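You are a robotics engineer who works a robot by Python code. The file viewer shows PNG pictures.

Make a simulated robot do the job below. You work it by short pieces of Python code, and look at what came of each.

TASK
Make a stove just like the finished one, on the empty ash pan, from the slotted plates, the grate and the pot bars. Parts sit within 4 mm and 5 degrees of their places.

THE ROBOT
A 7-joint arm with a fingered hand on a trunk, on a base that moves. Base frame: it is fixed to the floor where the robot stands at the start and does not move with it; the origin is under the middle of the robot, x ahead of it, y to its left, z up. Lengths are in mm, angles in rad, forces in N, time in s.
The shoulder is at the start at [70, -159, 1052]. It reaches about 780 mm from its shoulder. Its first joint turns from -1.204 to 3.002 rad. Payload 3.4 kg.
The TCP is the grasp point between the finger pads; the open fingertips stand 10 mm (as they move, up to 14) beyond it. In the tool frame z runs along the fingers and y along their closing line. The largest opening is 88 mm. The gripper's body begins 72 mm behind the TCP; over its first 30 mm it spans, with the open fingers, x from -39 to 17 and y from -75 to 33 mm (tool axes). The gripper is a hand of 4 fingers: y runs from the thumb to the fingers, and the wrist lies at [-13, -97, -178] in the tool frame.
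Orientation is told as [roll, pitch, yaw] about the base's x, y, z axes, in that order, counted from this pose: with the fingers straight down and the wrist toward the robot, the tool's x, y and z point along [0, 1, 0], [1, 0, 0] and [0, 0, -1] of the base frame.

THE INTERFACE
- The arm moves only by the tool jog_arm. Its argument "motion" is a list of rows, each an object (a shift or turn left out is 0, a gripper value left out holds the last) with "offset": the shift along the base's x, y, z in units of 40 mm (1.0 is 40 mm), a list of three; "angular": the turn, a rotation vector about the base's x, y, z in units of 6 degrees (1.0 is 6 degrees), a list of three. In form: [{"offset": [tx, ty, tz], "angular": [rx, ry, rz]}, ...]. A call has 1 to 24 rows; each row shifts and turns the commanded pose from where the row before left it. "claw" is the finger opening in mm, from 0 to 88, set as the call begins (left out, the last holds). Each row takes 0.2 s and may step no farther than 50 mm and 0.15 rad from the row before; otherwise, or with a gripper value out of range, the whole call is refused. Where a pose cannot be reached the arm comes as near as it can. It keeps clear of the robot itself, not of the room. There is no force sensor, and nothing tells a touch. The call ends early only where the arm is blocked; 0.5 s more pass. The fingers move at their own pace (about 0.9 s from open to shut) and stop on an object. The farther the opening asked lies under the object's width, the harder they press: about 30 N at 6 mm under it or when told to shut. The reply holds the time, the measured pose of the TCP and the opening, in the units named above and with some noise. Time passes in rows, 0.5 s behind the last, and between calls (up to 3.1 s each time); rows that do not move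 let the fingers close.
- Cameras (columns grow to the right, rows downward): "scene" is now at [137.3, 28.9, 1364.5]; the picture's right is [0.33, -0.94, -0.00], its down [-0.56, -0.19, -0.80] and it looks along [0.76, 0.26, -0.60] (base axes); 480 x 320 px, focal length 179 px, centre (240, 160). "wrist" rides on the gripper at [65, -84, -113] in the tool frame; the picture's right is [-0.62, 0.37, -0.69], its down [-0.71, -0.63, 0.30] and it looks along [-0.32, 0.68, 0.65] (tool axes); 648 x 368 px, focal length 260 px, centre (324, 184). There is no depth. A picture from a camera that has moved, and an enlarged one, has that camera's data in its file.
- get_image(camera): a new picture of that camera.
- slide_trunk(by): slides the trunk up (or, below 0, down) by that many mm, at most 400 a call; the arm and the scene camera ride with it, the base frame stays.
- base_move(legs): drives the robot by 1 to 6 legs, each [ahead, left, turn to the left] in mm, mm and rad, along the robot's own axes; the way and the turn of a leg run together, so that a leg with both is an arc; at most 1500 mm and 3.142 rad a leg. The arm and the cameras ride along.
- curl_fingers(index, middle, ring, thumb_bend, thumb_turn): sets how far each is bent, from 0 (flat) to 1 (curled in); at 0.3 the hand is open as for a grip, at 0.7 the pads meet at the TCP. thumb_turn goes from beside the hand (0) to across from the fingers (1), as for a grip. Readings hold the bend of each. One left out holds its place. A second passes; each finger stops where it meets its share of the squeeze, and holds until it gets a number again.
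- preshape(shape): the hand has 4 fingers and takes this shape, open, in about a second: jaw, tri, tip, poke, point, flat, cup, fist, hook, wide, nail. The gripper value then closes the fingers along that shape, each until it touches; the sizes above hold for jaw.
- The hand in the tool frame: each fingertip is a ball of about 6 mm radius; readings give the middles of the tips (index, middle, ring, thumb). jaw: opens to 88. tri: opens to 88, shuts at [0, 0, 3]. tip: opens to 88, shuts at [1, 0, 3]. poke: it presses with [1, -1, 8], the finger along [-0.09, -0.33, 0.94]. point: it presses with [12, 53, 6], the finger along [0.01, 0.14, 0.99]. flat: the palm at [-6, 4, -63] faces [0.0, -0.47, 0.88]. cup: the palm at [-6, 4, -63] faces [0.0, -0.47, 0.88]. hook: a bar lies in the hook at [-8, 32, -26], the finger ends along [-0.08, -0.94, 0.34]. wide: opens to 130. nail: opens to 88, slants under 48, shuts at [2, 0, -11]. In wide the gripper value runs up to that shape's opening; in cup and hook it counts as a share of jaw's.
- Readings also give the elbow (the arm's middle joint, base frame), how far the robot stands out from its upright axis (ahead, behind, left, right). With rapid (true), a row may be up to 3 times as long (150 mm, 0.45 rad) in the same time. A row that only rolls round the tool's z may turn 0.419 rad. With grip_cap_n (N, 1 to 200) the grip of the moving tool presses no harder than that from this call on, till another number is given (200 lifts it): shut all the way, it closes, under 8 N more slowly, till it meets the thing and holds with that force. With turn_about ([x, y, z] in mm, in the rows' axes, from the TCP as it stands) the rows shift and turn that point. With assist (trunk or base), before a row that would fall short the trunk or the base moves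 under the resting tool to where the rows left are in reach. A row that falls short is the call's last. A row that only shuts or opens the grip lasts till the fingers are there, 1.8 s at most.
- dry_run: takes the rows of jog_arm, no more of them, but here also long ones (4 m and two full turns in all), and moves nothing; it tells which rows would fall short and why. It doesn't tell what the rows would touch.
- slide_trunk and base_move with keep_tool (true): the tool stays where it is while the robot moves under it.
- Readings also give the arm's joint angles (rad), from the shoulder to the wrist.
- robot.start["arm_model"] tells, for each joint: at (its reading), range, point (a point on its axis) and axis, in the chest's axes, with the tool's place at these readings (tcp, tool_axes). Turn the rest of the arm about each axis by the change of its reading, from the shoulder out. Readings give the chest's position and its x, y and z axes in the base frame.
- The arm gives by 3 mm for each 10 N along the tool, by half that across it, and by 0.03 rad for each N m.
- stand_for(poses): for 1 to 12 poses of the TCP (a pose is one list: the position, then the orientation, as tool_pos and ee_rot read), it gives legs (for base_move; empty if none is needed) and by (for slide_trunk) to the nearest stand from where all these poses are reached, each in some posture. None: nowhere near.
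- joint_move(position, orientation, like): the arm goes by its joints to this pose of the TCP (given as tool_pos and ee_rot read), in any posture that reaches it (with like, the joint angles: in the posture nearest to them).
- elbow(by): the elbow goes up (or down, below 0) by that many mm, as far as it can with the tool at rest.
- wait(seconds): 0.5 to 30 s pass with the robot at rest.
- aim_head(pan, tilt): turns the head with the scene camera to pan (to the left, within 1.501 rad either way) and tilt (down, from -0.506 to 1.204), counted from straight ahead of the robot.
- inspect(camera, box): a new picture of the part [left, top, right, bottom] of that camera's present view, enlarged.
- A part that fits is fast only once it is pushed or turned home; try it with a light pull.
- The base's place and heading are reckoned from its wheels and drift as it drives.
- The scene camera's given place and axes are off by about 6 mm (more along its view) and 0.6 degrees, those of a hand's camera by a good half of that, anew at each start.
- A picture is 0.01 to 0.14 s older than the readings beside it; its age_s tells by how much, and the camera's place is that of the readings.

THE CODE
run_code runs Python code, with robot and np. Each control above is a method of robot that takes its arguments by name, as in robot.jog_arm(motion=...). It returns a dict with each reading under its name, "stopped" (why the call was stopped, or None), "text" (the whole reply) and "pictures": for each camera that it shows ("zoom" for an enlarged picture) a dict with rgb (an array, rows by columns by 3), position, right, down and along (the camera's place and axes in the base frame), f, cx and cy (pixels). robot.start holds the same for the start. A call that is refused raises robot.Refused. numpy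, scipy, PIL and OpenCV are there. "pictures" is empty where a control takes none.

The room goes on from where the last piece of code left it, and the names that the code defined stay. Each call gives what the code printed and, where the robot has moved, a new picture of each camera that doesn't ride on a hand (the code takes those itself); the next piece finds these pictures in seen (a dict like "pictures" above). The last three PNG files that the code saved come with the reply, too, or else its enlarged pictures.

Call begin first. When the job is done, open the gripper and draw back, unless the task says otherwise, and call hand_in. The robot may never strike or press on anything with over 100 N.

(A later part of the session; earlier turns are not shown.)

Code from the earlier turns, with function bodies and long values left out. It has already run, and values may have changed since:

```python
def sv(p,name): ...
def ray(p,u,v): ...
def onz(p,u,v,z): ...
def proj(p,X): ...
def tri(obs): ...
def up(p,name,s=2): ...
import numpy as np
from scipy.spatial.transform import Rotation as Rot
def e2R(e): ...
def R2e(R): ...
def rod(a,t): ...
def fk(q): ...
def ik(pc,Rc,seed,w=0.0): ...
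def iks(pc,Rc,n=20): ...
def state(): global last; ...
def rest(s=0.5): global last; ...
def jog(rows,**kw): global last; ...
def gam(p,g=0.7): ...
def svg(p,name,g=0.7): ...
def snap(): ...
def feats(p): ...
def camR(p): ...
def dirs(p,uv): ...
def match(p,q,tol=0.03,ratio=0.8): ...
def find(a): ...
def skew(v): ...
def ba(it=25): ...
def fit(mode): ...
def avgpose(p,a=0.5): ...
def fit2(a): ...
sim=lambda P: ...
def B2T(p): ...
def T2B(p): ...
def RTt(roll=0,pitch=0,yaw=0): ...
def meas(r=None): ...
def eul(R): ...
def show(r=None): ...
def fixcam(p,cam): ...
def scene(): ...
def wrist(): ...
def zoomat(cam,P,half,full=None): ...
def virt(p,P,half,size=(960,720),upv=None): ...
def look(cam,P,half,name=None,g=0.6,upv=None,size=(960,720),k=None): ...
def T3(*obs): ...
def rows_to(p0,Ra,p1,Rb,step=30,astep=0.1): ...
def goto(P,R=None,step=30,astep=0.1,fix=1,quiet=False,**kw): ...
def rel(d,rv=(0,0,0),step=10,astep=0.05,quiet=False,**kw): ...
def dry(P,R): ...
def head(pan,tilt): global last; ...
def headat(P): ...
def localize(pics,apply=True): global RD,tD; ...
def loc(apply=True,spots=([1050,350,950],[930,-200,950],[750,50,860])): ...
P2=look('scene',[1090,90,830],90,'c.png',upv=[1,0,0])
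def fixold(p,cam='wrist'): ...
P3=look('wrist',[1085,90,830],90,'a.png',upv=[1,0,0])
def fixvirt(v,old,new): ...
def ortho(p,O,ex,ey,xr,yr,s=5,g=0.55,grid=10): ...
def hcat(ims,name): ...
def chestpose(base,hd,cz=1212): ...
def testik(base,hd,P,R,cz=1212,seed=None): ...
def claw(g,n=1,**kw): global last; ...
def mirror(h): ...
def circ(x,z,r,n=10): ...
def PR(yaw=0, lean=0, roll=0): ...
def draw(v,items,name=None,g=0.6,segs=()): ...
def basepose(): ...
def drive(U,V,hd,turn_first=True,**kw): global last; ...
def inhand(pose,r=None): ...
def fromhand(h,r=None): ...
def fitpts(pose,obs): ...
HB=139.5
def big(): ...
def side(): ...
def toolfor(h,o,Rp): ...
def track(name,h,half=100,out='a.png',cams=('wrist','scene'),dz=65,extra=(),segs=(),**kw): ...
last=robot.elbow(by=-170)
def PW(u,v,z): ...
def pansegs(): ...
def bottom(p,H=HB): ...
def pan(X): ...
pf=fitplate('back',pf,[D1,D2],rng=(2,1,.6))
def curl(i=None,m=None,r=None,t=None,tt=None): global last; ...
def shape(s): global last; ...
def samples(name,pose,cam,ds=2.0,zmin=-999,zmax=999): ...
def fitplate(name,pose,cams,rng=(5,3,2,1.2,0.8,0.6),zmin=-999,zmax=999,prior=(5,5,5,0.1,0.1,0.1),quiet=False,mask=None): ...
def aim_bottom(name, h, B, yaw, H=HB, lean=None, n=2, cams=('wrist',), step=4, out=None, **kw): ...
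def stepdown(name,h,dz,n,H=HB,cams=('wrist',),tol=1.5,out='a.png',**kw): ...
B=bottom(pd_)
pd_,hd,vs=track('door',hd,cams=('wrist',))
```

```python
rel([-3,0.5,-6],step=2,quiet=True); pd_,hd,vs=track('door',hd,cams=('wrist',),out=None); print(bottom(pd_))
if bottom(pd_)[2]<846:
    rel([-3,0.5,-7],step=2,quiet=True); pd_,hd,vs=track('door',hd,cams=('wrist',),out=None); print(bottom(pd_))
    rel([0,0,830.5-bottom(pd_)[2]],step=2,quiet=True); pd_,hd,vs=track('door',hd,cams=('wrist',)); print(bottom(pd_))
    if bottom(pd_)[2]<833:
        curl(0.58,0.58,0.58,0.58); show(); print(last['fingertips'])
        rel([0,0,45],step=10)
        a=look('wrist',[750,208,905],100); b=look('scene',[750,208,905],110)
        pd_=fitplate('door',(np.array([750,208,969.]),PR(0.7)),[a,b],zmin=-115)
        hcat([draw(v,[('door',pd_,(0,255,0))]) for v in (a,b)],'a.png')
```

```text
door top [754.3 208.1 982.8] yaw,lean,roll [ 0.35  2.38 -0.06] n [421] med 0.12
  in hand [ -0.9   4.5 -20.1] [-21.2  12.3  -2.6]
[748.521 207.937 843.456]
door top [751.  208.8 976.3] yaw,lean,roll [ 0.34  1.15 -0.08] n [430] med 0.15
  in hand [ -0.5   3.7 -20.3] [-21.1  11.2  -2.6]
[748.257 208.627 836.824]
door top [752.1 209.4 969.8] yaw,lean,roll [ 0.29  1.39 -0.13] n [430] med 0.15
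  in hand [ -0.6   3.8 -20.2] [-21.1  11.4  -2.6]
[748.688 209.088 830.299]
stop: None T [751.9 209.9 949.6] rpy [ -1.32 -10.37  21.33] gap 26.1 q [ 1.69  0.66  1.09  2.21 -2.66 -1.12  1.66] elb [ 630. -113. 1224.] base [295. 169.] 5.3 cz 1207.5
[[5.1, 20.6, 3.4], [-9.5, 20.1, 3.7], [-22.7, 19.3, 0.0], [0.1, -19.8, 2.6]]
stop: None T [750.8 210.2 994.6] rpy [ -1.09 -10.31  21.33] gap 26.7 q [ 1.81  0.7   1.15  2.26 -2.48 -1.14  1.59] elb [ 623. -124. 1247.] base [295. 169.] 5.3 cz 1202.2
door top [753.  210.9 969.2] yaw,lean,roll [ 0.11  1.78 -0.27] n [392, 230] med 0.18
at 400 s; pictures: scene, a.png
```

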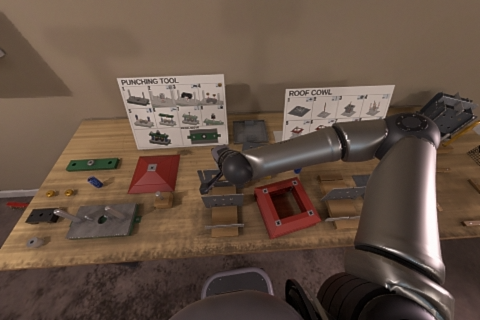

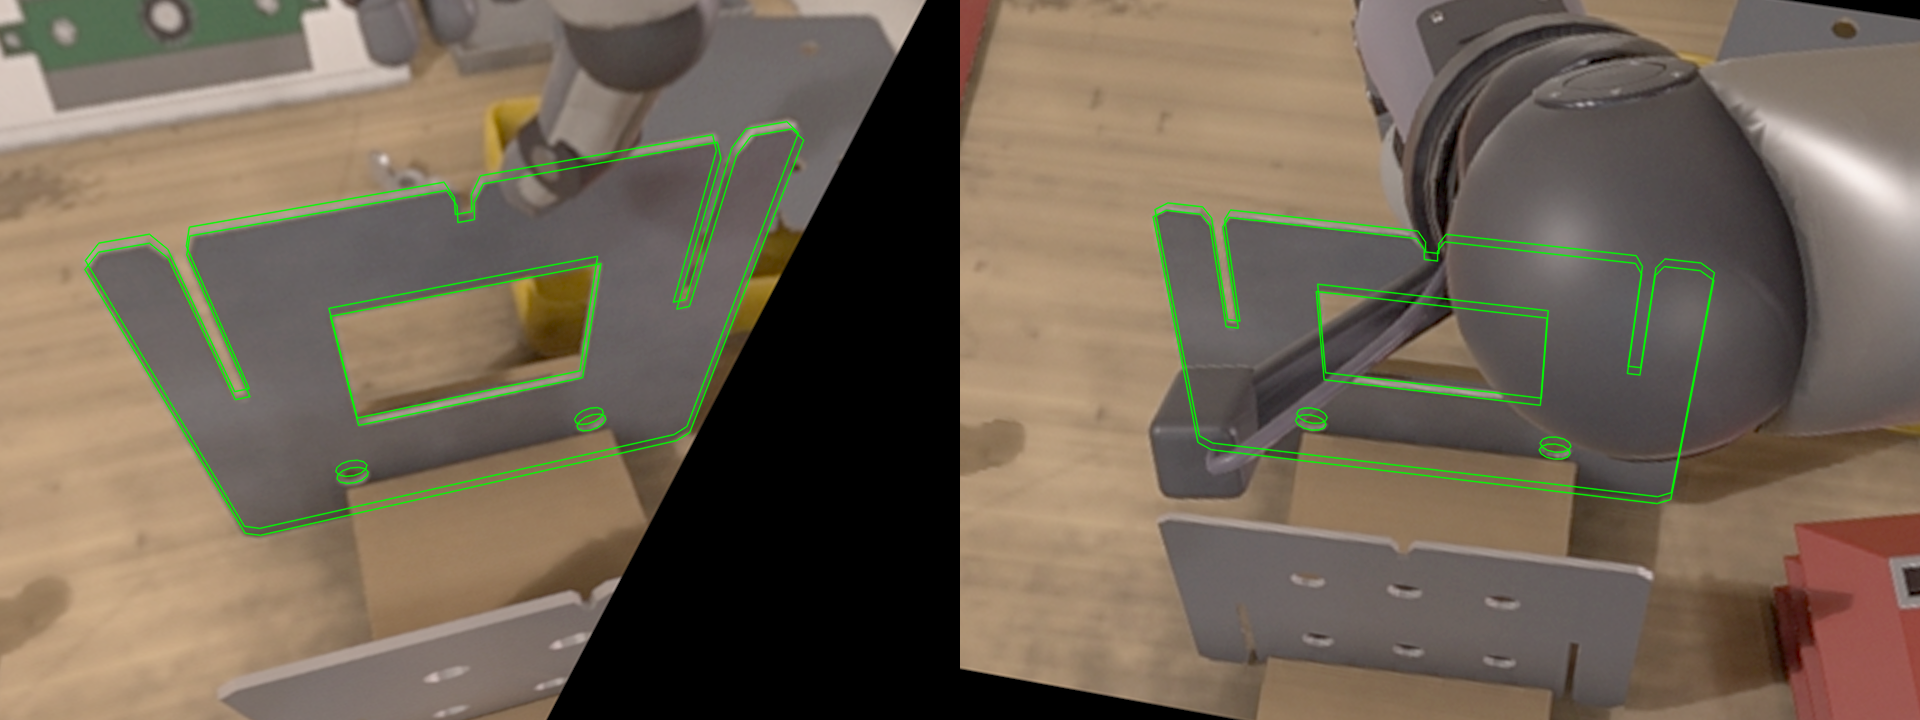

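```python
goto([752,210,1030],RTt(0,0,0.7),fix=0)
curl(t=0.45)
tab={}
for rep in range(3):
    for f_ in (0.66,0.74,0.70,0.78,0.82):
        r=curl(f_,f_,f_); tab.setdefault(f_,[]).append(r['fingertips'][:3])
for f_ in sorted(tab): print(f_,np.mean(tab[f_],0).round(1).tolist())
curl(0.4,0.4,0.4); tab={}
for rep in range(3):
    for f_ in (0.55,0.7,0.6,0.75,0.65,0.8):
        r=curl(t=f_); tab.setdefault(f_,[]).append(r['fingertips'][3])
for f_ in sorted(tab): print(f_,np.mean(tab[f_],0).round(1).tolist())
curl(t=0.55)
```

```text
stop: None T [ 751.4  208.7 1032. ] rpy [0.06 0.06 0.7 ] gap 26.7 q [ 1.89  0.57  1.28  2.13 -2.06 -1.39  1.72] elb [ 629.  -89. 1271.] base [295. 169.] 5.3 cz 1202.4
0.66 [[4.2, 5.4, -0.3], [-9.2, 7.8, 0.2], [-22.5, 7.2, -3.1]]
0.7 [[4.9, 5.1, 3.3], [-9.5, 5.9, 3.5], [-23.6, 6.2, 0.8]]
0.74 [[5.2, -2.0, -1.3], [-8.4, -0.6, -2.4], [-22.0, -1.6, -6.1]]
0.78 [[4.1, -3.2, -3.1], [-8.4, -4.9, -7.5], [-21.6, -5.8, -9.0]]
0.82 [[4.2, -10.0, -12.0], [-7.7, -10.1, -18.4], [-20.6, -11.7, -19.8]]
0.55 [-0.3, -23.8, 2.9]
0.6 [0.3, -17.1, 2.3]
0.65 [0.3, -12.3, 2.3]
0.7 [0.0, -5.3, 1.7]
0.75 [2.0, 1.1, -0.3]
0.8 [3.2, 9.0, -4.0]
at 441 s; pictures: scene
```

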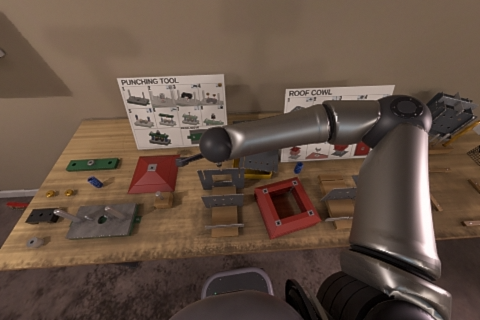

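```python
curl(0.56,0.56,0.56,0.56); 
goto([752,210.5,949],RTt(0,0,0.5),step=15)
def pinch(i=0.74,m=0.705,r_=0.695):
    curl(0.66,0.66,0.66,0.62,1.0); r=curl(i,m,r_); print(r['fingertips'])
    r=curl(t=0.82); r=rest(1); print(r['fingertips'],r['bend'])
pinch()
hd=inhand((np.array([751,210.5,969.5]),PR(0.5)))
pd_,hd,vs=track('door',hd,out=None,cams=('wrist',))
rel([0,0,27],step=4)
for k in range(2):
    pd_,hd,vs=track('door',hd,cams=('wrist',),rng=(10,8,6,4,2,1,.6)); print(bottom(pd_)); r=rest(5); print(r['finger_gap'],r['fingertips'],r['bend'])
```

```text
stop: None T [751.8 210.9 948.2] rpy [0.06 0.   0.7 ] gap 28.9 q [ 1.71  0.51  1.14  2.08 -2.31 -1.31  1.85] elb [ 645.  -75. 1239.] base [295. 169.] 5.3 cz 1210.3
[[5.2, -3.0, -2.1], [-9.7, 6.2, 3.1], [-23.9, 7.4, -0.1], [-0.2, -15.1, 2.2]]
[[5.0, 5.1, 2.7], [-9.4, 6.5, 2.8], [-23.9, 7.4, -0.1], [0.6, -4.2, -0.5]] [0.71, 0.69, 0.69, 0.67, 1.0]
door top [751.2 209.8 969.1] yaw,lean,roll [ 0.51  1.23 -0.16] n [406] med 0.13
  in hand [  0.3   1.  -22.4] [-0.2  1.2 -0.2]
stop: None T [752.1 211.2 972.4] rpy [0.06 0.   0.7 ] gap 0.1 q [ 1.77  0.52  1.17  2.1  -2.24 -1.32  1.82] elb [ 643.  -79. 1249.] base [295. 169.] 5.3 cz 1211.5
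door top [753.4 210.9 989.1] yaw,lean,roll [0.52 2.07 0.12] n [469] med 0.14
  in hand [ -0.3   1.3 -16.7] [-0.2  2.1  0.1]
[748.379 211.144 849.649]
0.1 [[4.7, 6.7, 2.0], [-8.5, 8.0, 3.8], [-22.9, 8.1, 0.5], [-0.2, -3.2, -0.8]] [0.7, 0.68, 0.68, 0.67, 1.0]
door top [753.6 211.2 989.3] yaw,lean,roll [0.55 2.21 0.03] n [471] med 0.13
  in hand [ -0.3   1.4 -16.5] [-0.2  2.2 -0. ]
[748.272 211.228 849.902]
0.1 [[4.7, 6.7, 2.0], [-8.5, 8.0, 3.8], [-22.9, 8.1, 0.5], [-0.2, -3.2, -0.8]] [0.7, 0.68, 0.68, 0.67, 1.0]
at 461 s; pictures: scene, a.png
```

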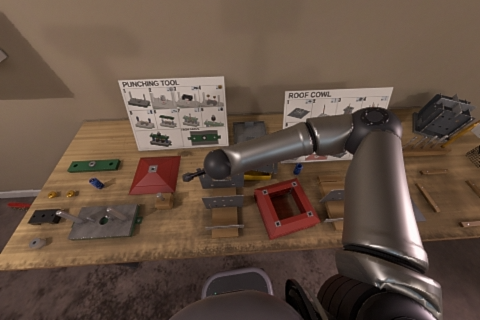

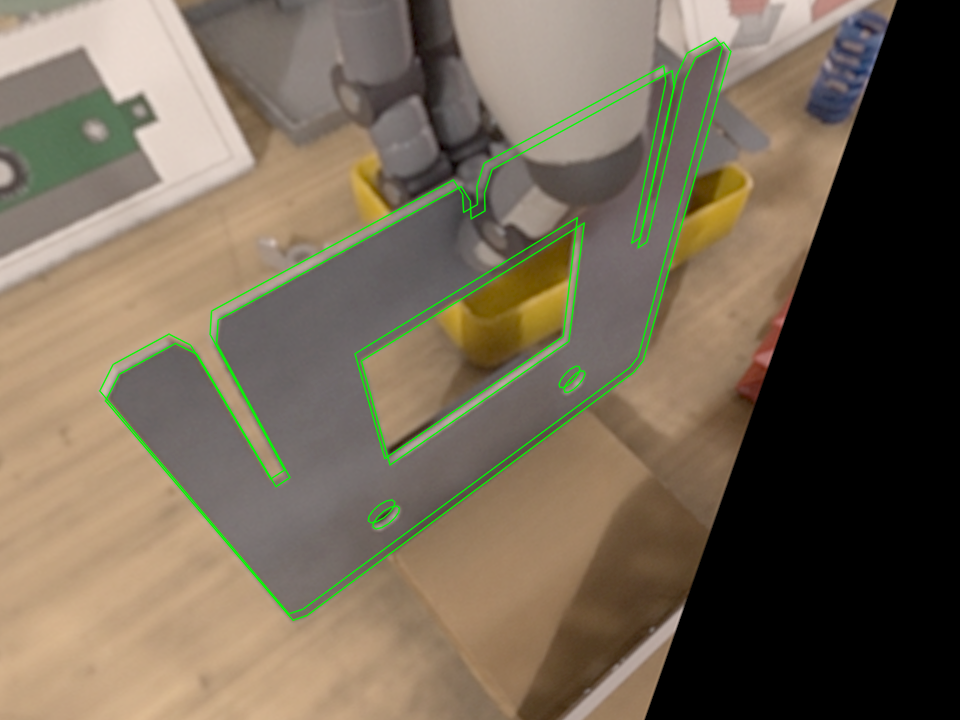

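```python
rel([0,0,7],step=3)
for k in range(2):
    pd_,hd,vs=track('door',hd,cams=('wrist',),rng=(12,10,8,6,4,2,1,.6)); print(bottom(pd_)); r=rest(5); print(r['finger_gap'],r['fingertips'],r['bend'])
```

```text
stop: None T [751.8 211.4 980. ] rpy [0.06 0.   0.7 ] gap 0.1 q [ 1.78  0.52  1.18  2.1  -2.22 -1.33  1.81] elb [ 637.  -77. 1256.] base [295. 169.] 5.3 cz 1211.1
door top [755.5 212.  995.4] yaw,lean,roll [-6.4   9.26 -0.49] n [490] med 0.15
  in hand [  0.6   3.7 -15.4] [-7.1  9.2 -0.6]
[733.026 213.332 857.75 ]
0.1 [[4.4, 8.2, 3.8], [-9.5, 5.0, 2.4], [-23.4, 5.2, -1.3], [3.4, -2.8, -1.1]] [0.69, 0.7, 0.71, 0.68, 1.0]
door top [755.5 212.5 995. ] yaw,lean,roll [-15.55   7.87  -2.62] n [496] med 0.16
  in hand [  1.    3.9 -15.1] [-16.3   7.9  -2.7]
[735.426 211.481 856.949]
0.1 [[4.4, 8.2, 3.8], [-9.5, 5.0, 2.4], [-23.4, 5.2, -1.3], [3.4, -2.8, -1.1]] [0.69, 0.7, 0.71, 0.68, 1.0]
at 472 s; pictures: scene, a.png
```

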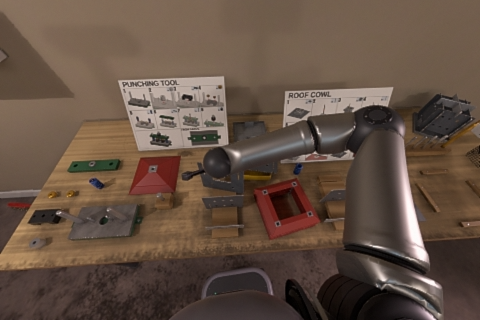

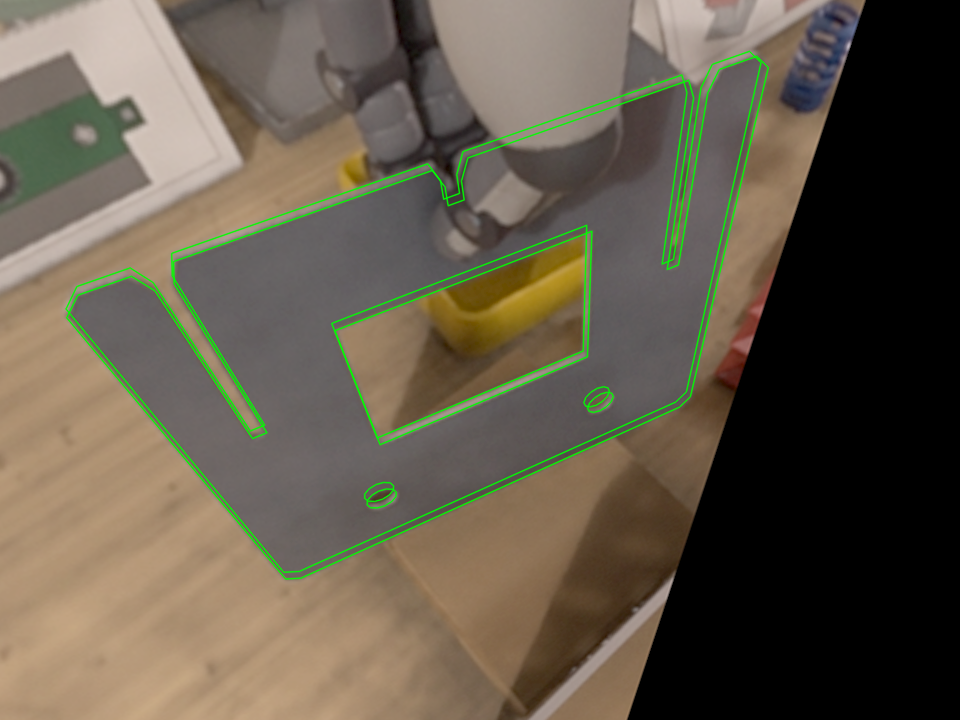

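```python
def ypr(p): return Rot.from_matrix(p[1]).as_euler('ZYX',degrees=True)
def insert(name,h,B,yaw,depth,H=HB,clear=2.5,tries=3,tolp=0.6,**kw):
    # B: middle of the slot's mouth
    B=np.array(B,float); nrm=PR(yaw)[:,0]
    for tr in range(tries):
        for k in range(5):
            p,h,vs=aim_bottom(name,h,B+[0,0,clear],yaw,H=H,n=1,quiet=True,**kw); b=bottom(p,H); y=ypr(p)
            if abs((b-B)@nrm)<tolp and abs((y[0]-yaw+180)%360-180)<0.45 and abs(y[2])<0.8: break
        rel([0,0,-(b[2]-B[2])-3.5],step=2,quiet=True); p,h,vs=track(name,h,cams=('wrist',),out='a.png',**kw); b=bottom(p,H); print('   try',tr,b.round(1))
        if b[2]<B[2]-1.8:
            top=p[0]-b; d=-(top@nrm)*nrm*0.7
            rel(d*0.5+[0,0,-5],step=2,quiet=True); p,h,vs=track(name,h,cams=('wrist',),out='a.png',quiet=True,**kw); b2=bottom(p,H); print('   in',b2.round(1))
            if b2[2]<b[2]-3:
                rel(d*0.5+[0,0,B[2]-depth-b2[2]],step=2,quiet=True); p,h,vs=track(name,h,cams=('wrist',),out='a.png',**kw); print('   home',bottom(p,H).round(1)); return True,p,h
            rel([0,0,5],step=2,quiet=True)
        rel([0,0,6],step=2,quiet=True); p,h,vs=track(name,h,cams=('wrist',),out=None,quiet=True,**kw)
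    return False,p,h
pd_,hd,vs=aim_bottom('door',hd,[749,208,857],0.6,lean=3,n=2)
ok,pd_,hd=insert('door',hd,[749.0,208,851.7],0.5,21.5); print(ok)
```

```text
door top [756.7 207.9 997.1] yaw,lean,roll [-0.8   5.49 -0.82] n [483] med 0.14
  in hand [  1.1   4.3 -16. ] [-17.6  10.5  -3.5]
   bottom [743.4 206.1 858.3] tool [ 1.  -5.6 16.4]
door top [756.8 209.  995.6] yaw,lean,roll [ 0.44  4.55 -0.23] n [489] med 0.14
  in hand [  0.6   4.7 -16. ] [-18.   11.8  -3.8]
   bottom [745.8 208.4 856.5] tool [ 1.2 -8.  17.8]
  in hand [  0.2   4.4 -16.5] [-18.2  11.4  -4.1]
   bottom [751.5 207.2 854.4] tool [ 1.2 -8.  17.8]
  in hand [  0.1   4.8 -15.8] [-18.5  12.3  -4.8]
   bottom [747.  206.6 853.8] tool [ 1.7 -8.7 17.8]
  in hand [  1.7   5.9 -15. ] [-18.7  12.5  -4.9]
   bottom [747.8 207.7 854. ] tool [ 2.3 -8.8 18.2]
  in hand [  1.1   5.8 -14.8] [-18.7  12.4  -4.9]
   bottom [749.2 207.8 855. ] tool [ 2.3 -8.8 18.2]
door top [761.5 208.3 990.7] yaw,lean,roll [0.2  5.11 0.49] n [477] med 0.07
  in hand [  2.1   5.4 -16.6] [-18.9  12.9  -4.5]
   try 0 [749.1 209.4 851.8]
  in hand [  1.3   5.5 -15.7] [-19.6  12.5  -4.7]
  in hand [  1.2   5.9 -15.5] [-19.7  13.4  -4.9]
   bottom [746.1 208.  855. ] tool [ 1.8 -8.5 19.2]
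  in hand [  2.2   3.5 -17.1] [-19.6  12.1  -4.9]
   bottom [750.9 207.  854.9] tool [ 2.3 -8.7 19.2]
  in hand [  2.    5.1 -14.6] [-19.8  12.6  -4.9]
   bottom [749.2 208.7 853.4] tool [ 1.9 -8.4 19.2]
door top [760.8 208.8 988.6] yaw,lean,roll [0.27 4.81 0.01] n [474] med 0.18
  in hand [  1.9   3.4 -16.6] [-19.8  12.1  -4.7]
   try 1 [749.1 208.7 849.6]
  in hand [  1.5   4.9 -14.9] [-19.7  11.2  -5.3]
   in [748.3 208.4 842.7]
door top [753.2 210.  970.3] yaw,lean,roll [ 0.3   1.91 -0.43] n [429] med 0.14
  in hand [  1.9   4.2 -16. ] [-19.5   9.2  -5.1]
   home [748.6 208.9 830.8]
True
at 491 s; pictures: scene, a.png
```

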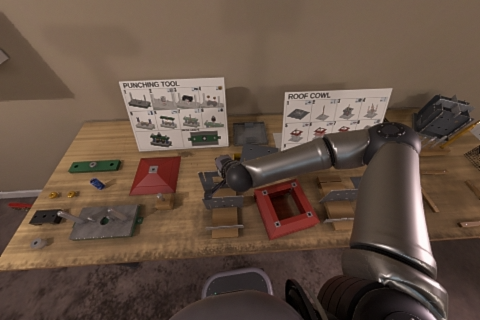

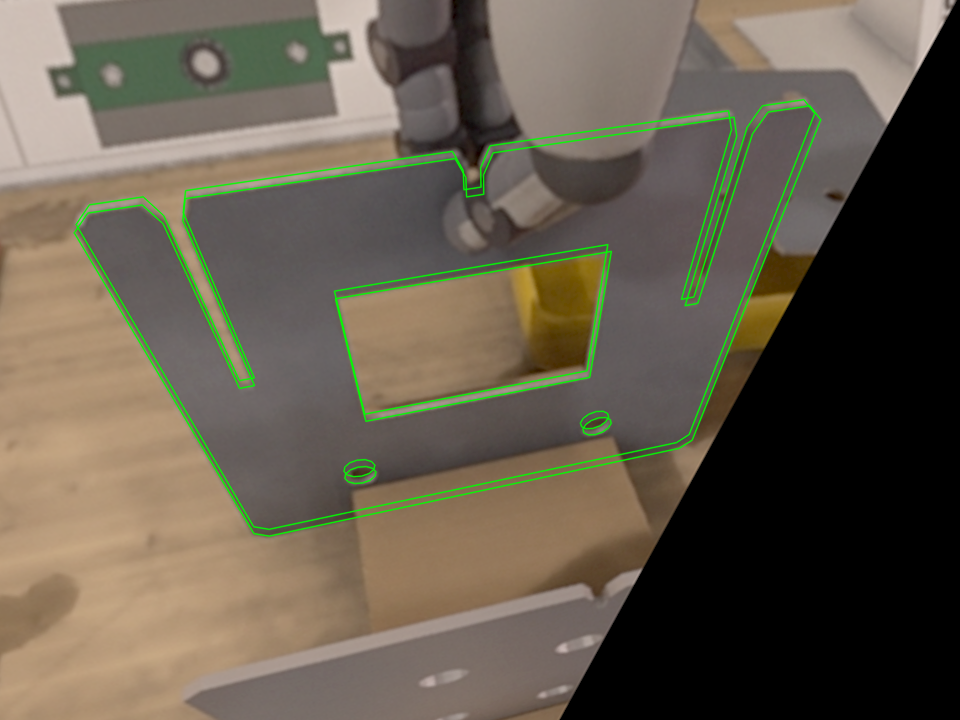

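```python
curl(0.56,0.56,0.56,0.56); rel([0,0,45],step=10,quiet=True)
shape('tri'); claw(28)
goto([751.5,209,1000],RTt(0,0,0.5),fix=0,quiet=True)
a=look('wrist',[750,208,905],100); pd_=fitplate('door',(np.array([751,209,969.]),PR(0.5)),[a],zmin=-115)
goto([750.5,pd_[0][1],948.5],RTt(0,0,0.5),step=12)
r=claw(12); r=claw(0,3,grip_cap_n=14); print(r['finger_gap'],r['fingertips'],r['bend'])
hd=inhand(pd_)
pd_,hd,vs=track('door',hd,out=None,cams=('wrist',))
rel([0,0,31],step=4)
for k in range(4):
    pd_,hd,vs=track('door',hd,cams=('wrist',),rng=(12,10,8,6,4,2,1,.6)); print(bottom(pd_)); r=rest(3); print(r['finger_gap'],r['fingertips'],r['bend'])
```

```text
door top [753.1 209.3 969.4] yaw,lean,roll [ 0.52  2.18 -0.24] n [381] med 0.15
stop: None T [751.  209.7 948.5] rpy [ 0.11 -0.34  0.24] gap 25.5 q [ 1.72  0.51  1.13  2.08 -2.31 -1.31  1.86] elb [ 646.  -73. 1238.] base [295. 169.] 5.3 cz 1212.5
0.0 [[9.3, 4.1, 3.9], [-7.3, 3.9, 3.6], [-21.0, -6.4, -49.7], [0.5, -4.4, 2.5]] [0.7, 0.71, 0.99, 0.7, 1.0]
door top [750.4 209.3 969.6] yaw,lean,roll [ 0.65  0.88 -0.09] n [417] med 0.12
  in hand [ -0.8  -1.5 -20.4] [ 0.4  1.3 -0.1]
stop: None T [752.9 208.7 979.2] rpy [ 0.06 -0.46  0.24] gap 0.0 q [ 1.79  0.53  1.17  2.11 -2.23 -1.33  1.82] elb [ 639.  -81. 1260.] base [295. 169.] 5.3 cz 1212.4
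door top [752.4 207.1 999.8] yaw,lean,roll [2.41 1.47 2.29] n [462] med 0.13
  in hand [ -1.6  -0.3 -20.6] [2.2 1.9 2.3]
[748.557 212.527 860.456]
0.0 [[7.5, 3.9, 3.7], [-7.0, 3.8, 3.7], [-21.2, -2.2, -54.2], [1.1, -4.9, 3.1]] [0.69, 0.7, 1.0, 0.7, 1.0]
door top [752.2 207.  999.1] yaw,lean,roll [2.27 1.28 3.03] n [476] med 0.14
  in hand [ -1.8  -0.5 -20. ] [2.  1.7 3. ]
[748.773 214.231 859.813]
0.0 [[10.3, 2.8, 4.1], [-5.9, 4.5, 4.0], [-21.2, -2.2, -54.2], [1.1, -4.9, 3.1]] [0.69, 0.7, 1.0, 0.7, 1.0]
door top [752.3 207.7 999.1] yaw,lean,roll [5.45 1.2  2.38] n [472] med 0.13
  in hand [ -1.1  -0.4 -20. ] [5.2 1.7 2.4]
[748.802 213.175 859.729]
0.0 [[8.3, 4.3, 3.8], [-4.7, 4.4, 2.8], [-21.2, -2.2, -54.2], [1.1, -4.9, 3.1]] [0.69, 0.7, 1.0, 0.7, 1.0]
door top [752.8 207.6 999. ] yaw,lean,roll [0.86 1.5  2.21] n [475] med 0.13
  in hand [ -1.2   0.1 -19.9] [0.6 2.  2.2]
[749.032 212.931 859.672]
0.0 [[7.2, 5.9, 4.0], [-7.3, 5.0, 3.8], [-21.2, -2.2, -54.2], [1.7, -3.5, 2.0]] [0.66, 0.7, 1.0, 0.7, 1.0]
at 517 s; pictures: scene, a.png
```

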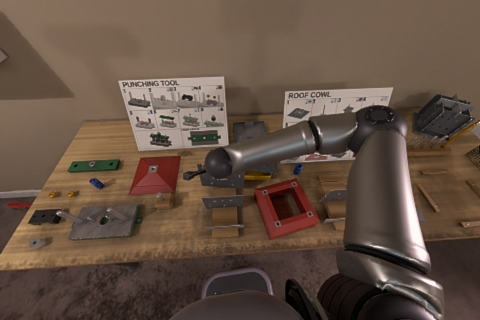

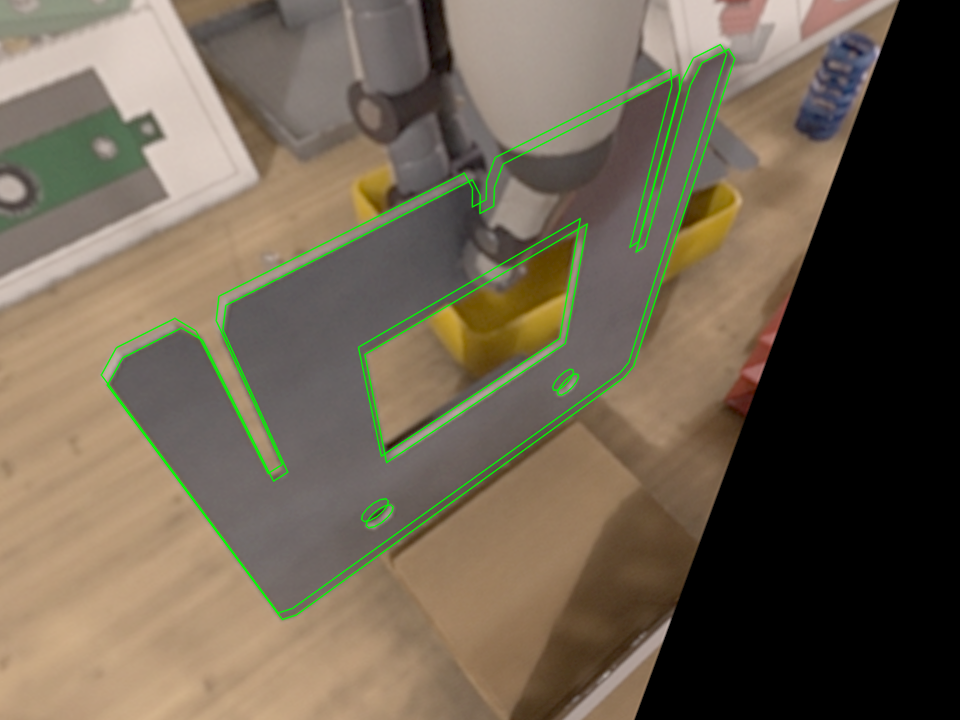

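```python
rel([0,0,-4],step=2,quiet=True)
r=curl(r=0.97); print(r['fingertips'],r['bend'],r['shape'])
for k in range(6):
    pd_,hd,vs=track('door',hd,cams=('wrist',),rng=(8,6,4,2,1,.6)); print(bottom(pd_)); r=rest(2.3); print(r['finger_gap'],r['fingertips'],r['bend'])
```

```text
[[9.4, 4.5, 3.8], [-8.1, 5.4, 3.6], [-21.1, -7.4, -51.9], [1.9, -3.3, 3.7]] [0.66, 0.7, 0.99, 0.7, 1.0] fingers
door top [754.3 208.9 994.5] yaw,lean,roll [-1.51  3.44  2.56] n [482] med 0.13
  in hand [ -0.4   0.4 -19. ] [-1.7  3.8  2.7]
[746.071 215.38  855.4  ]
0.0 [[9.4, 4.5, 3.8], [-8.1, 5.4, 3.6], [-21.1, -7.4, -51.9], [1.9, -3.3, 3.7]] [0.66, 0.7, 0.99, 0.7, 1.0]
door top [754.4 209.  994.5] yaw,lean,roll [-1.51  3.4   2.48] n [479] med 0.14
  in hand [ -0.3   0.5 -18.9] [-1.7  3.7  2.6]
[746.259 215.2   855.423]
0.0 [[9.4, 4.5, 3.8], [-8.1, 5.4, 3.6], [-21.1, -7.4, -51.9], [1.9, -3.3, 3.7]] [0.66, 0.7, 0.99, 0.7, 1.0]
door top [754.4 208.9 994.5] yaw,lean,roll [-1.52  3.42  2.49] n [480] med 0.14
  in hand [ -0.3   0.6 -18.9] [-1.7  3.8  2.6]
[746.242 215.216 855.393]
0.0 [[9.4, 4.5, 3.8], [-8.1, 5.4, 3.6], [-21.1, -7.4, -51.9], [1.9, -3.3, 3.7]] [0.66, 0.7, 0.99, 0.7, 1.0]
door top [754.3 209.  994.6] yaw,lean,roll [-1.51  3.4   2.47] n [475] med 0.13
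  in hand [ -0.3   0.5 -19. ] [-1.7  3.7  2.6]
[746.229 215.196 855.476]
0.0 [[9.4, 4.5, 3.8], [-8.1, 5.4, 3.6], [-21.1, -7.4, -51.9], [1.9, -3.3, 3.7]] [0.66, 0.7, 0.99, 0.7, 1.0]
door top [754.4 209.  994.5] yaw,lean,roll [-1.51  3.41  2.48] n [475] med 0.13
  in hand [ -0.3   0.5 -18.9] [-1.7  3.8  2.6]
[746.24  215.205 855.424]
0.0 [[9.4, 4.5, 3.8], [-8.1, 5.4, 3.6], [-21.1, -7.4, -51.9], [1.9, -3.3, 3.7]] [0.66, 0.7, 0.99, 0.7, 1.0]
door top [754.3 208.9 994.6] yaw,lean,roll [-1.5   3.38  2.49] n [474] med 0.14
  in hand [ -0.3   0.5 -19. ] [-1.7  3.7  2.6]
[746.233 215.215 855.471]
0.0 [[9.4, 4.5, 3.8], [-8.1, 5.4, 3.6], [-21.1, -7.4, -51.9], [1.9, -3.3, 3.7]] [0.66, 0.7, 0.99, 0.7, 1.0]
at 532 s; pictures: scene, a.png
```

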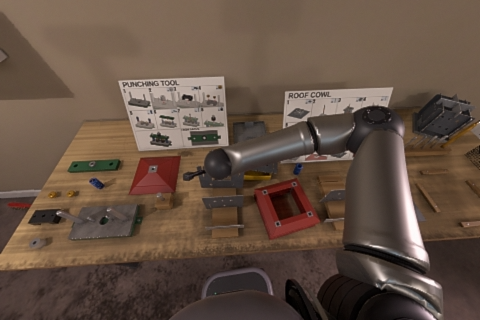

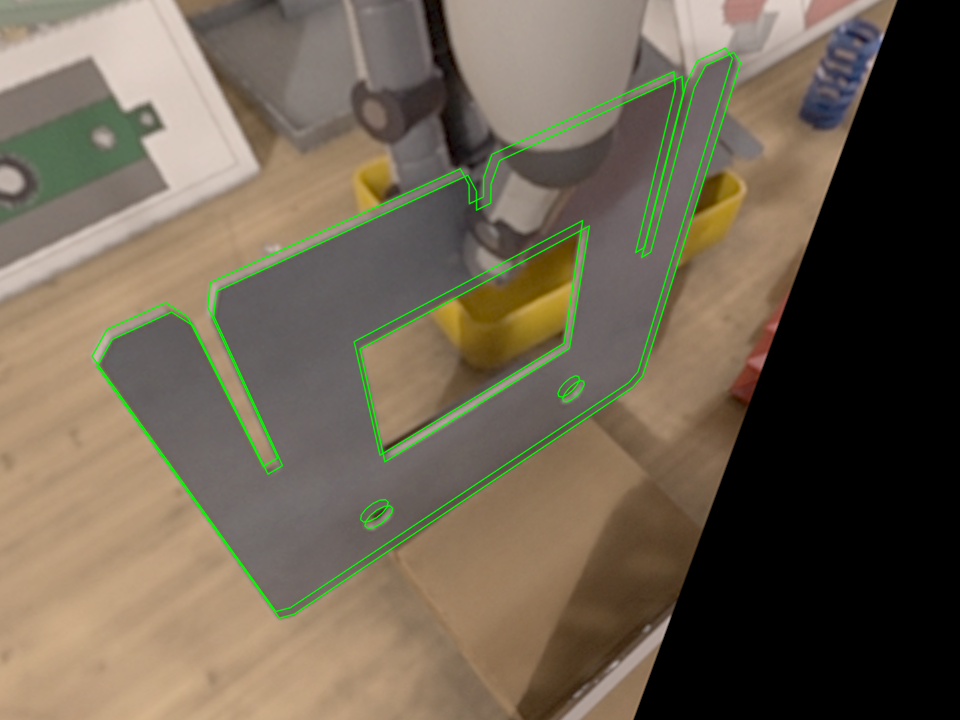

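```python
rel([0,0,8],step=4,quiet=True)
for k in range(3):
    jog([dict(offset=o) for o in [[0,.5,0],[0,-.5,0],[0,-.5,0],[0,.5,0],[.4,0,0],[-.4,0,0],[-.4,0,0],[.4,0,0],[0,0,.5],[0,0,-.5]]])
    pd_,hd,vs=track('door',hd,cams=('wrist',),rng=(10,8,6,4,2,1,.6),out=None)
for a_ in (-12,12,10,-10):
    rel([0,0,0],(0,a_,0),astep=0.04,quiet=True); rest(1); print(eul(meas()[1]).round(1))
    pd_,hd,vs=track('door',hd,cams=('wrist',),rng=(14,12,10,8,6,4,2,1,.6))
print(last['fingertips'])
```

```text
door top [ 753.3  207.2 1003.4] yaw,lean,roll [-0.83  3.9   2.78] n [478] med 0.13
  in hand [ -0.3   1.2 -19. ] [-1.   4.2  2.8]
door top [ 752.7  208.4 1004.1] yaw,lean,roll [-0.17  4.09  2.7 ] n [470] med 0.12
  in hand [ -0.5   1.9 -19. ] [-0.3  4.4  2.7]
door top [ 756.2  210.  1004.3] yaw,lean,roll [0.26 5.2  2.74] n [465] med 0.12
  in hand [  0.1   2.1 -18.3] [0.1 5.5 2.7]
[ -0.1 -12.4   0.4]
door top [ 753.3  209.1 1004.2] yaw,lean,roll [ 0.9  -4.06  2.6 ] n [464] med 0.14
  in hand [  0.1   2.  -18.4] [0.6 8.3 2.8]
[-0.1  0.1  0.2]
door top [ 753.7  207.8 1001.6] yaw,lean,roll [0.67 5.47 2.67] n [470] med 0.13
  in hand [  0.2   2.  -19. ] [0.5 5.4 2.7]
[0.1 9.9 0.3]
door top [ 756.3  208.2 1001.4] yaw,lean,roll [ 0.85 10.94  3.03] n [471] med 0.13
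  in hand [ -0.1  -0.3 -18. ] [0.5 1.1 2.8]
[-0.1 -0.3  0.3]
door top [ 753.2  208.4 1003. ] yaw,lean,roll [0.85 3.77 2.6 ] n [469] med 0.12
  in hand [ -1.    0.5 -18.4] [0.6 4.1 2.7]
[[9.4, 4.5, 3.8], [-8.1, 5.4, 3.6], [-21.1, -7.4, -51.9], [-0.5, -3.8, 3.2]]
at 552 s; pictures: scene, a.png
```

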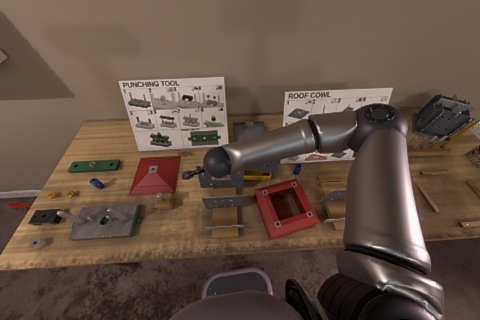

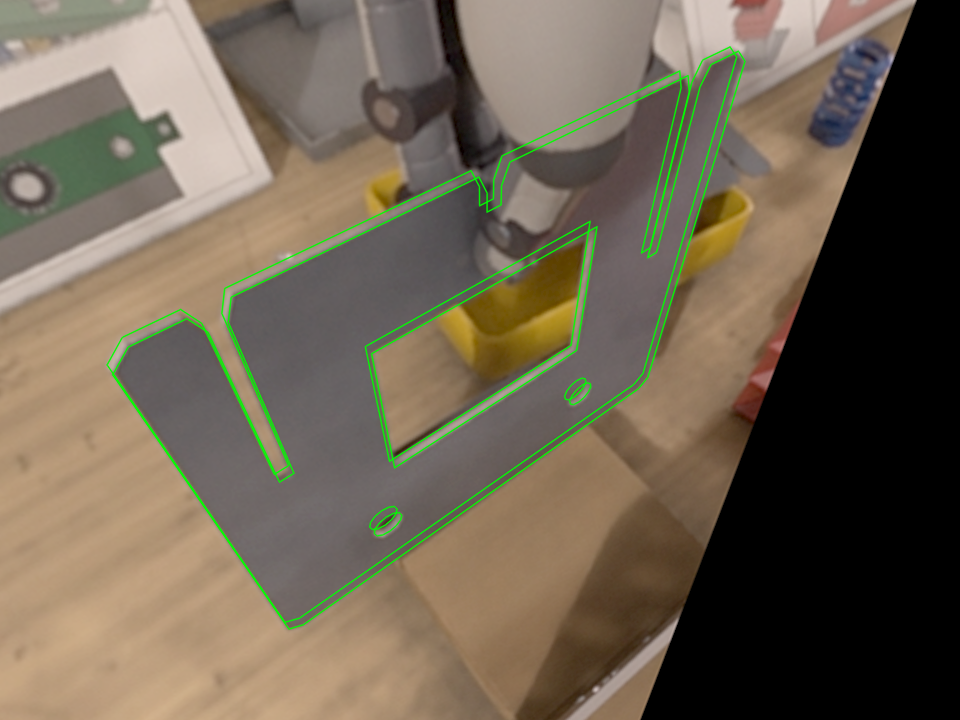

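```python
pd_,hd,vs=aim_bottom('door',hd,[749,208,857],0.6,lean=1,n=2)
ok,pd_,hd=insert('door',hd,[749.0,208,851.7],0.5,21.5); print(ok)
if ok:
    claw(28,2); print(last['fingertips']); rel([0,0,50],step=10)
    a=look('wrist',[750,208,905],100); pd_=fitplate('door',(np.array([751,209,969.]),PR(0.5)),[a],zmin=-115); draw(a,[('door',pd_,(0,255,0))],'a.png')
```

```text
door top [752.4 207.6 995.8] yaw,lean,roll [0.83 1.65 0.76] n [462] med 0.13
  in hand [ -0.9   1.2 -18.5] [0.6 4.7 3.2]
   bottom [748.3 209.4 856.4] tool [-2.4 -3.1  0.5]
door top [752.3 207.6 997.4] yaw,lean,roll [0.34 1.59 0.18] n [459] med 0.12
  in hand [ -0.7   1.1 -17.5] [0.6 5.  3.5]
   bottom [748.4 208.  857.9] tool [-3.3 -3.4  0. ]
  in hand [ -0.7   1.6 -18.6] [0.6 5.3 3.5]
   bottom [749.2 209.1 853.9] tool [-3.3 -4.   0.5]
door top [752.4 208.9 991.6] yaw,lean,roll [ 0.84  1.27 -0.2 ] n [461] med 0.13
  in hand [ -0.7   0.8 -19.1] [0.6 5.2 3. ]
   try 0 [749.3 208.3 852.1]
  in hand [ -0.4   1.4 -18.4] [0.8 4.8 3.4]
  in hand [ -0.7   0.6 -17.6] [0.9 5.5 3.6]
   bottom [746.5 209.3 855.4] tool [-3.6 -3.7  0.1]
  in hand [ -0.3   1.3 -18.6] [0.9 5.3 3.6]
   bottom [749.5 207.5 853.3] tool [-3.7 -3.7 -0.4]
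door top [753.7 207.4 987.2] yaw,lean,roll [ 0.47  1.72 -0.06] n [471] med 0.16
  in hand [ -0.8   0.9 -18.7] [1.2 5.4 3.7]
   try 1 [749.5 207.2 847.7]
  in hand [ -0.5   1.1 -17.8] [1.3 4.5 3.7]
   in [748.  206.8 843.2]
door top [749.7 207.  970.3] yaw,lean,roll [0.55 0.71 0.03] n [416] med 0.15
  in hand [ -1.2   0.4 -18.4] [1.2 4.4 3.8]
   home [748.  207.  830.8]
True
[[6.5, 19.7, 3.3], [-7.4, 20.4, 2.6], [-21.1, -6.3, -46.7], [0.1, -20.2, 2.1]]
stop: None T [ 749.   206.  1000.6] rpy [-3.67 -3.72 -0.39] gap 29.6 q [ 1.85  0.49  1.17  2.14 -2.2  -1.42  1.84] elb [ 642.  -71. 1272.] base [295. 169.] 5.3 cz 1209.2
door top [753.2 206.8 969. ] yaw,lean,roll [ 0.47  2.16 -0.19] n [375] med 0.16
at 568 s; pictures: scene, a.png
```

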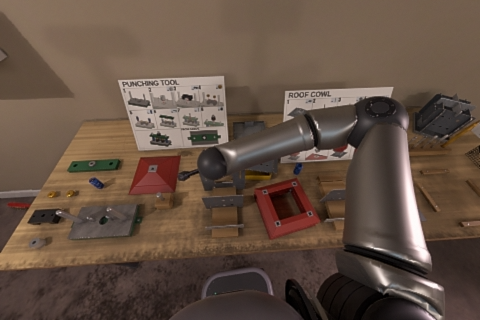

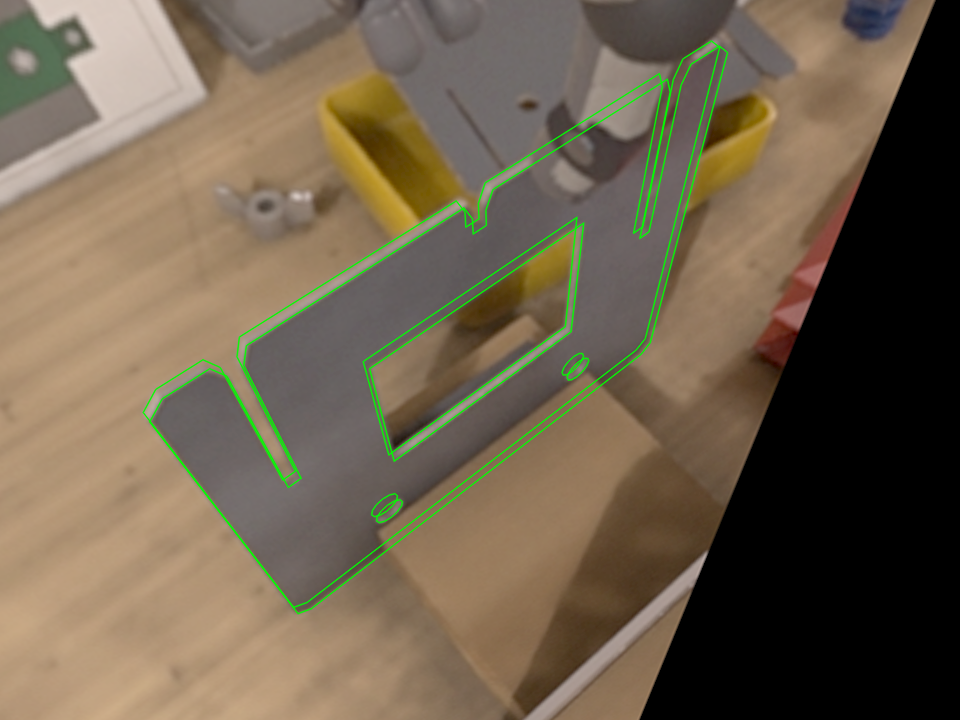

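```python
print('wall',onz(P3,480,12,820.5),onz(P2,480,85,820.5))
def RH(phi,yaw=0): return Rot.from_euler('z',yaw,degrees=True).as_matrix()@Rot.from_euler('y',-phi,degrees=True).as_matrix()@RTt(0,0,180)
print(RH(50)[:,2])
sd=[1.5,0.8,1.5,1.6,-1.0,-1.3,-2.0]
for b,h in [((400,30),20),((420,60),20)]:
    testik(b,h,[800,60,865],RH(20,-5),seed=sd); testik(b,h,[840,60,900],RH(50,-5),seed=sd); testik(b,h,[904,70,990],RH(20,0),seed=sd); testik(b,h,[880,70,1020],RH(5,0),seed=sd)
for b,h in [((500,90),25),((490,110),35),((470,130),45)]:
    testik(b,h,[1108,80,945],RH(15,0),seed=sd); testik(b,h,[1085,80,990],RH(15,0),seed=sd); testik(b,h,[1108,80,1000],RH(15,0),seed=sd)
```

```text
wall [1199.633   89.74   820.5  ] [1199.916   90.139  820.5  ]
[ 0.766  0.    -0.643]
(400, 30) 20 [800, 60, 865] err 0.0 [ 1.44  0.82  1.25  1.89 -1.48 -1.22 -1.69] elb [ 778. -197. 1175.] wr [ 831.   70. 1065.]
(400, 30) 20 [840, 60, 900] err 0.0 [ 1.43  0.83  1.29  2.13 -2.09 -1.35 -1.3 ] elb [ 777. -202. 1175.] wr [ 768.   79. 1088.]
(400, 30) 20 [904, 70, 990] err 0.0 [ 1.66  0.72  1.37  1.53 -1.23 -1.56 -2.01] elb [ 790. -170. 1228.] wr [ 934.   82. 1190.]
(400, 30) 20 [880, 70, 1020] err 0.0 [ 1.65  0.68  1.43  1.39 -1.   -1.76 -2.06] elb [ 793. -157. 1227.] wr [ 961.   82. 1206.]
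(420, 60) 20 [800, 60, 865] err 0.0 [ 1.42  0.94  1.25  2.02 -1.54 -1.23 -1.67] elb [ 784. -198. 1175.] wr [ 831.   70. 1065.]
(420, 60) 20 [840, 60, 900] err 0.0 [ 1.39  0.95  1.3   2.26 -2.16 -1.37 -1.29] elb [ 781. -202. 1172.] wr [ 768.   79. 1088.]
(420, 60) 20 [904, 70, 990] err 0.0 [ 1.66  0.85  1.38  1.69 -1.25 -1.56 -1.98] elb [ 798. -175. 1226.] wr [ 934.   82. 1190.]
(420, 60) 20 [880, 70, 1020] err 0.0 [ 1.66  0.81  1.43  1.56 -1.01 -1.75 -2.02] elb [ 802. -164. 1227.] wr [ 961.   82. 1206.]
(500, 90) 25 [1108, 80, 945] err 0.0 [ 1.54  0.65  1.33  0.87 -1.19 -1.67 -2.51] elb [ 909.  -56. 1199.] wr [1156.   93. 1142.]
(500, 90) 25 [1085, 80, 990] err 0.0 [ 1.63  0.77  1.36  1.11 -1.19 -1.72 -2.37] elb [ 903.  -88. 1221.] wr [1133.   93. 1187.]
(500, 90) 25 [1108, 80, 1000] err 0.0 [ 1.64  0.68  1.35  0.91 -1.19 -1.77 -2.47] elb [ 908.  -63. 1223.] wr [1156.   93. 1197.]
(490, 110) 35 [1108, 80, 945] err 0.0 [ 1.55  0.98  1.34  1.01 -1.22 -1.66 -2.52] elb [ 908.  -54. 1202.] wr [1156.   93. 1142.]
(490, 110) 35 [1085, 80, 990] err 0.0 [ 1.63  1.09  1.39  1.22 -1.24 -1.74 -2.39] elb [ 899.  -83. 1217.] wr [1133.   93. 1187.]
(490, 110) 35 [1108, 80, 1000] err 0.0 [ 1.65  1.01  1.37  1.05 -1.23 -1.78 -2.48] elb [ 906.  -61. 1221.] wr [1156.   93. 1197.]
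(470, 130) 45 [1108, 80, 945] err 0.0 [ 1.52  1.23  1.36  0.99 -1.25 -1.69 -2.62] elb [ 895.  -29. 1201.] wr [1156.   93. 1142.]
(470, 130) 45 [1085, 80, 990] err 0.0 [ 1.6   1.35  1.44  1.21 -1.3  -1.79 -2.49] elb [ 882.  -59. 1212.] wr [1133.   93. 1187.]
(470, 130) 45 [1108, 80, 1000] err 0.0 [ 1.64  1.26  1.41  1.03 -1.3  -1.82 -2.57] elb [ 892.  -36. 1216.] wr [1156.   93. 1197.]
at 568 s; pictures: none, as the robot has not moved
```

```python
goto([800,150,1120],RTt(0,0,30),fix=0)
drive(400,30,20,turn_first=False)
p,R=meas(); goto([860,0,1130],RTt(0,0,60),fix=0)
headat([900,70,860]); loc()
goto([820,60,1080],RH(15,-60),fix=0); goto([810,60,960],RH(20,-8))
a=look('wrist',[880,60,860],120,upv=[1,0,0]); b=look('scene',[880,60,860],120,upv=[1,0,0])
pf=fitplate('back',pf,[a,b])
hcat([draw(v,[('back',pf,(0,255,0))]) for v in (a,b)],'a.png')
```

```text
stop: None T [ 801.1  151.8 1121.8] rpy [ 0.17 -0.06 30.15] gap 29.6 q [ 2.05  0.87  1.3   1.98 -1.67 -1.03  0.74] elb [ 581. -163. 1301.] base [295. 169.] 5.3 cz 1213.0
stop: None T [ 893.5  139.5 1120.6] rpy [ 0.17 -0.11 44.53] gap 29.6 q [ 2.05  0.87  1.3   1.98 -1.68 -1.03  0.74] elb [ 757. -222. 1299.] base [398.  31.] 19.5 cz 1212.8
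stop: None T [ 857.1    0.4 1131.6] rpy [ 0.17  0.   59.89] gap 29.6 q [ 2.15  1.41  1.3   2.17 -1.37 -1.13  0.08] elb [ 669. -330. 1247.] base [398.  31.] 19.5 cz 1212.8
localize: dyaw 0.14 deg, d 0.1 -1.1; inliers 498 of 1036, med 0.74
stop: None T [ 822.9   58.4 1077.1] rpy [ -0.17  15.01 120.41] gap 29.6 q [ 1.96  0.99  1.31  1.96 -1.06 -1.29 -0.85] elb [ 750. -248. 1273.] base [398.  28.] 19.6 cz 1213.3
stop: None T [809.7  60.6 960.3] rpy [ -0.11  19.82 172.05] gap 29.6 q [ 1.71  0.84  1.23  1.96 -1.26 -1.32 -1.63] elb [ 776. -208. 1237.] base [398.  28.] 19.6 cz 1215.4
back top [813.9  69.5 859.2] yaw,lean,roll [  65.69   88.95 -102.71] n [353, 371] med 0.2
at 581 s; pictures: scene, a.png
```

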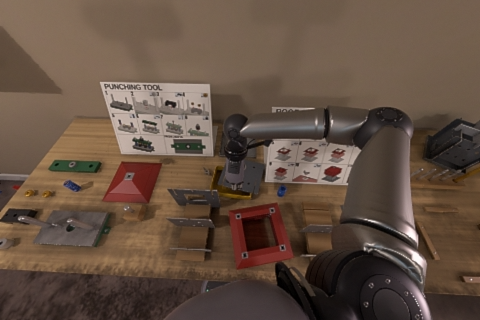

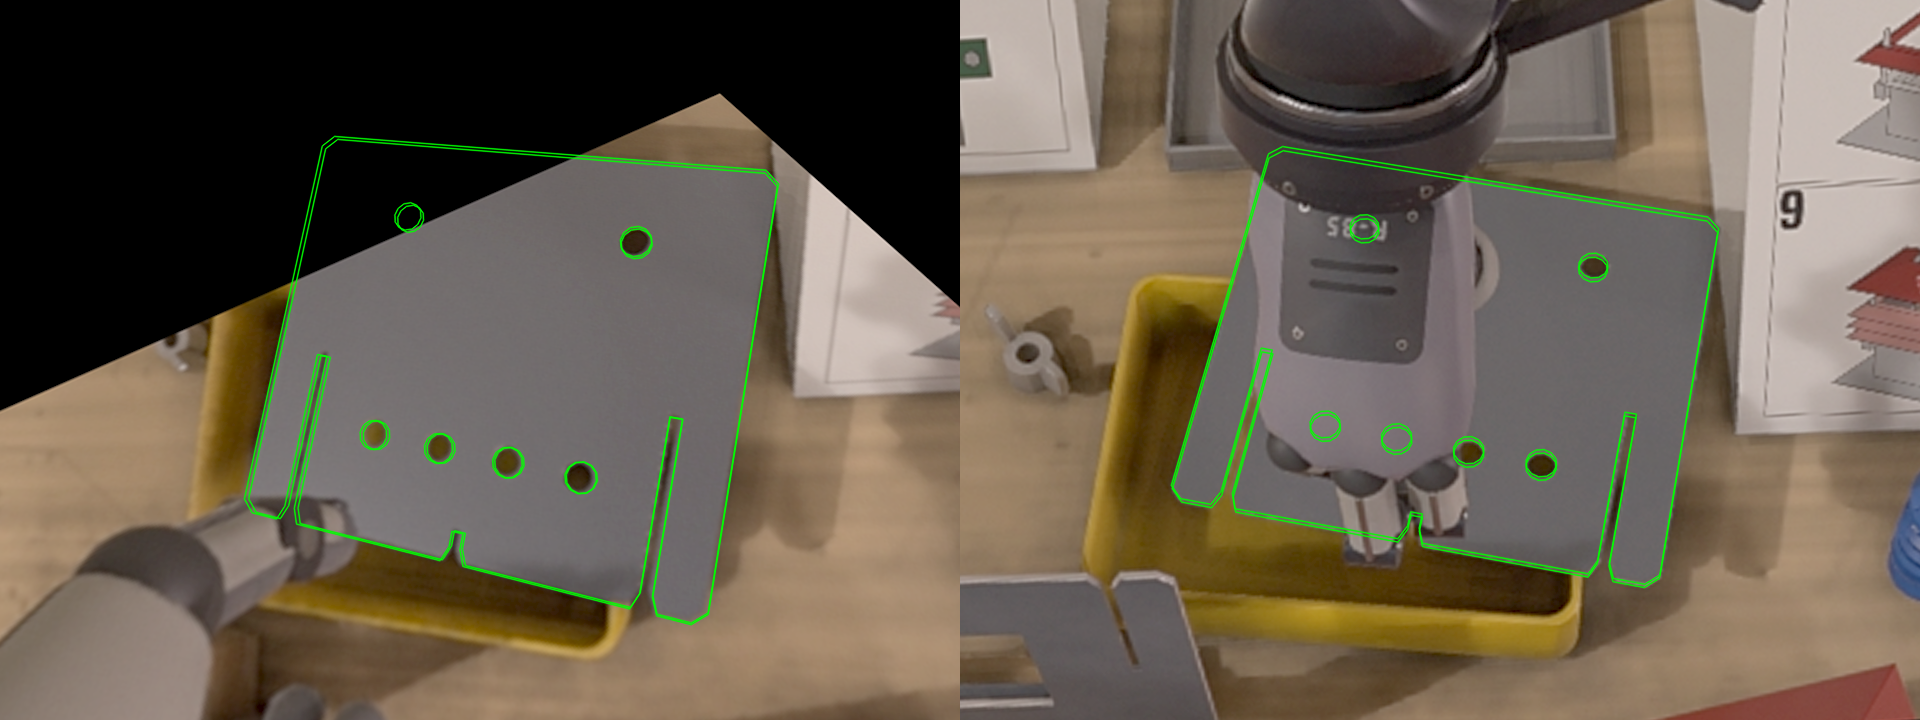

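```python
shape('jaw'); r=claw(56,2); ft=np.array(r['fingertips']); print(ft)
Rp_=RH(20,-5); tipI=np.array([5,34.5,3.])
def tipgo(T,R,tip=tipI,**kw): return goto(np.array(T,float)-R@tip,R,**kw)
tipgo([800,42,890],Rp_,step=15)
tipgo([800,42,868],Rp_,step=6)
def tips(): p,R=meas(); return p+np.array(last['fingertips'])@R.T
print(tips().round(1))
a=look('wrist',[815,50,860],50); b=look('scene',[815,50,860],60,upv=[1,0,0])
hcat([draw(v,[('back',pf,(0,255,0))]) for v in (a,b)],'a.png')
```

```text
[[  5.1  33.9   3.4]
 [ -8.9  34.2   2.9]
 [-23.3  34.2   0.4]
 [  0.  -34.    2.5]]
stop: None T [831.5  44.1 905.1] rpy [ -0.06  20.   175.37] gap 57.0 q [ 1.61  0.83  1.18  1.84 -1.34 -1.26 -1.79] elb [ 780. -206. 1214.] base [398.  28.] 19.6 cz 1214.0
stop: None T [830.8  44.7 882.7] rpy [  0.46  19.94 174.85] gap 57.0 q [ 1.57  0.8   1.14  1.81 -1.36 -1.22 -1.79] elb [ 778. -196. 1201.] base [398.  28.] 19.6 cz 1214.0
[[799.8  42.3 868. ]
 [800.6  56.3 868.2]
 [801.1  70.7 870.5]
 [863.5  41.7 891.9]]
at 587 s; pictures: scene, a.png
```

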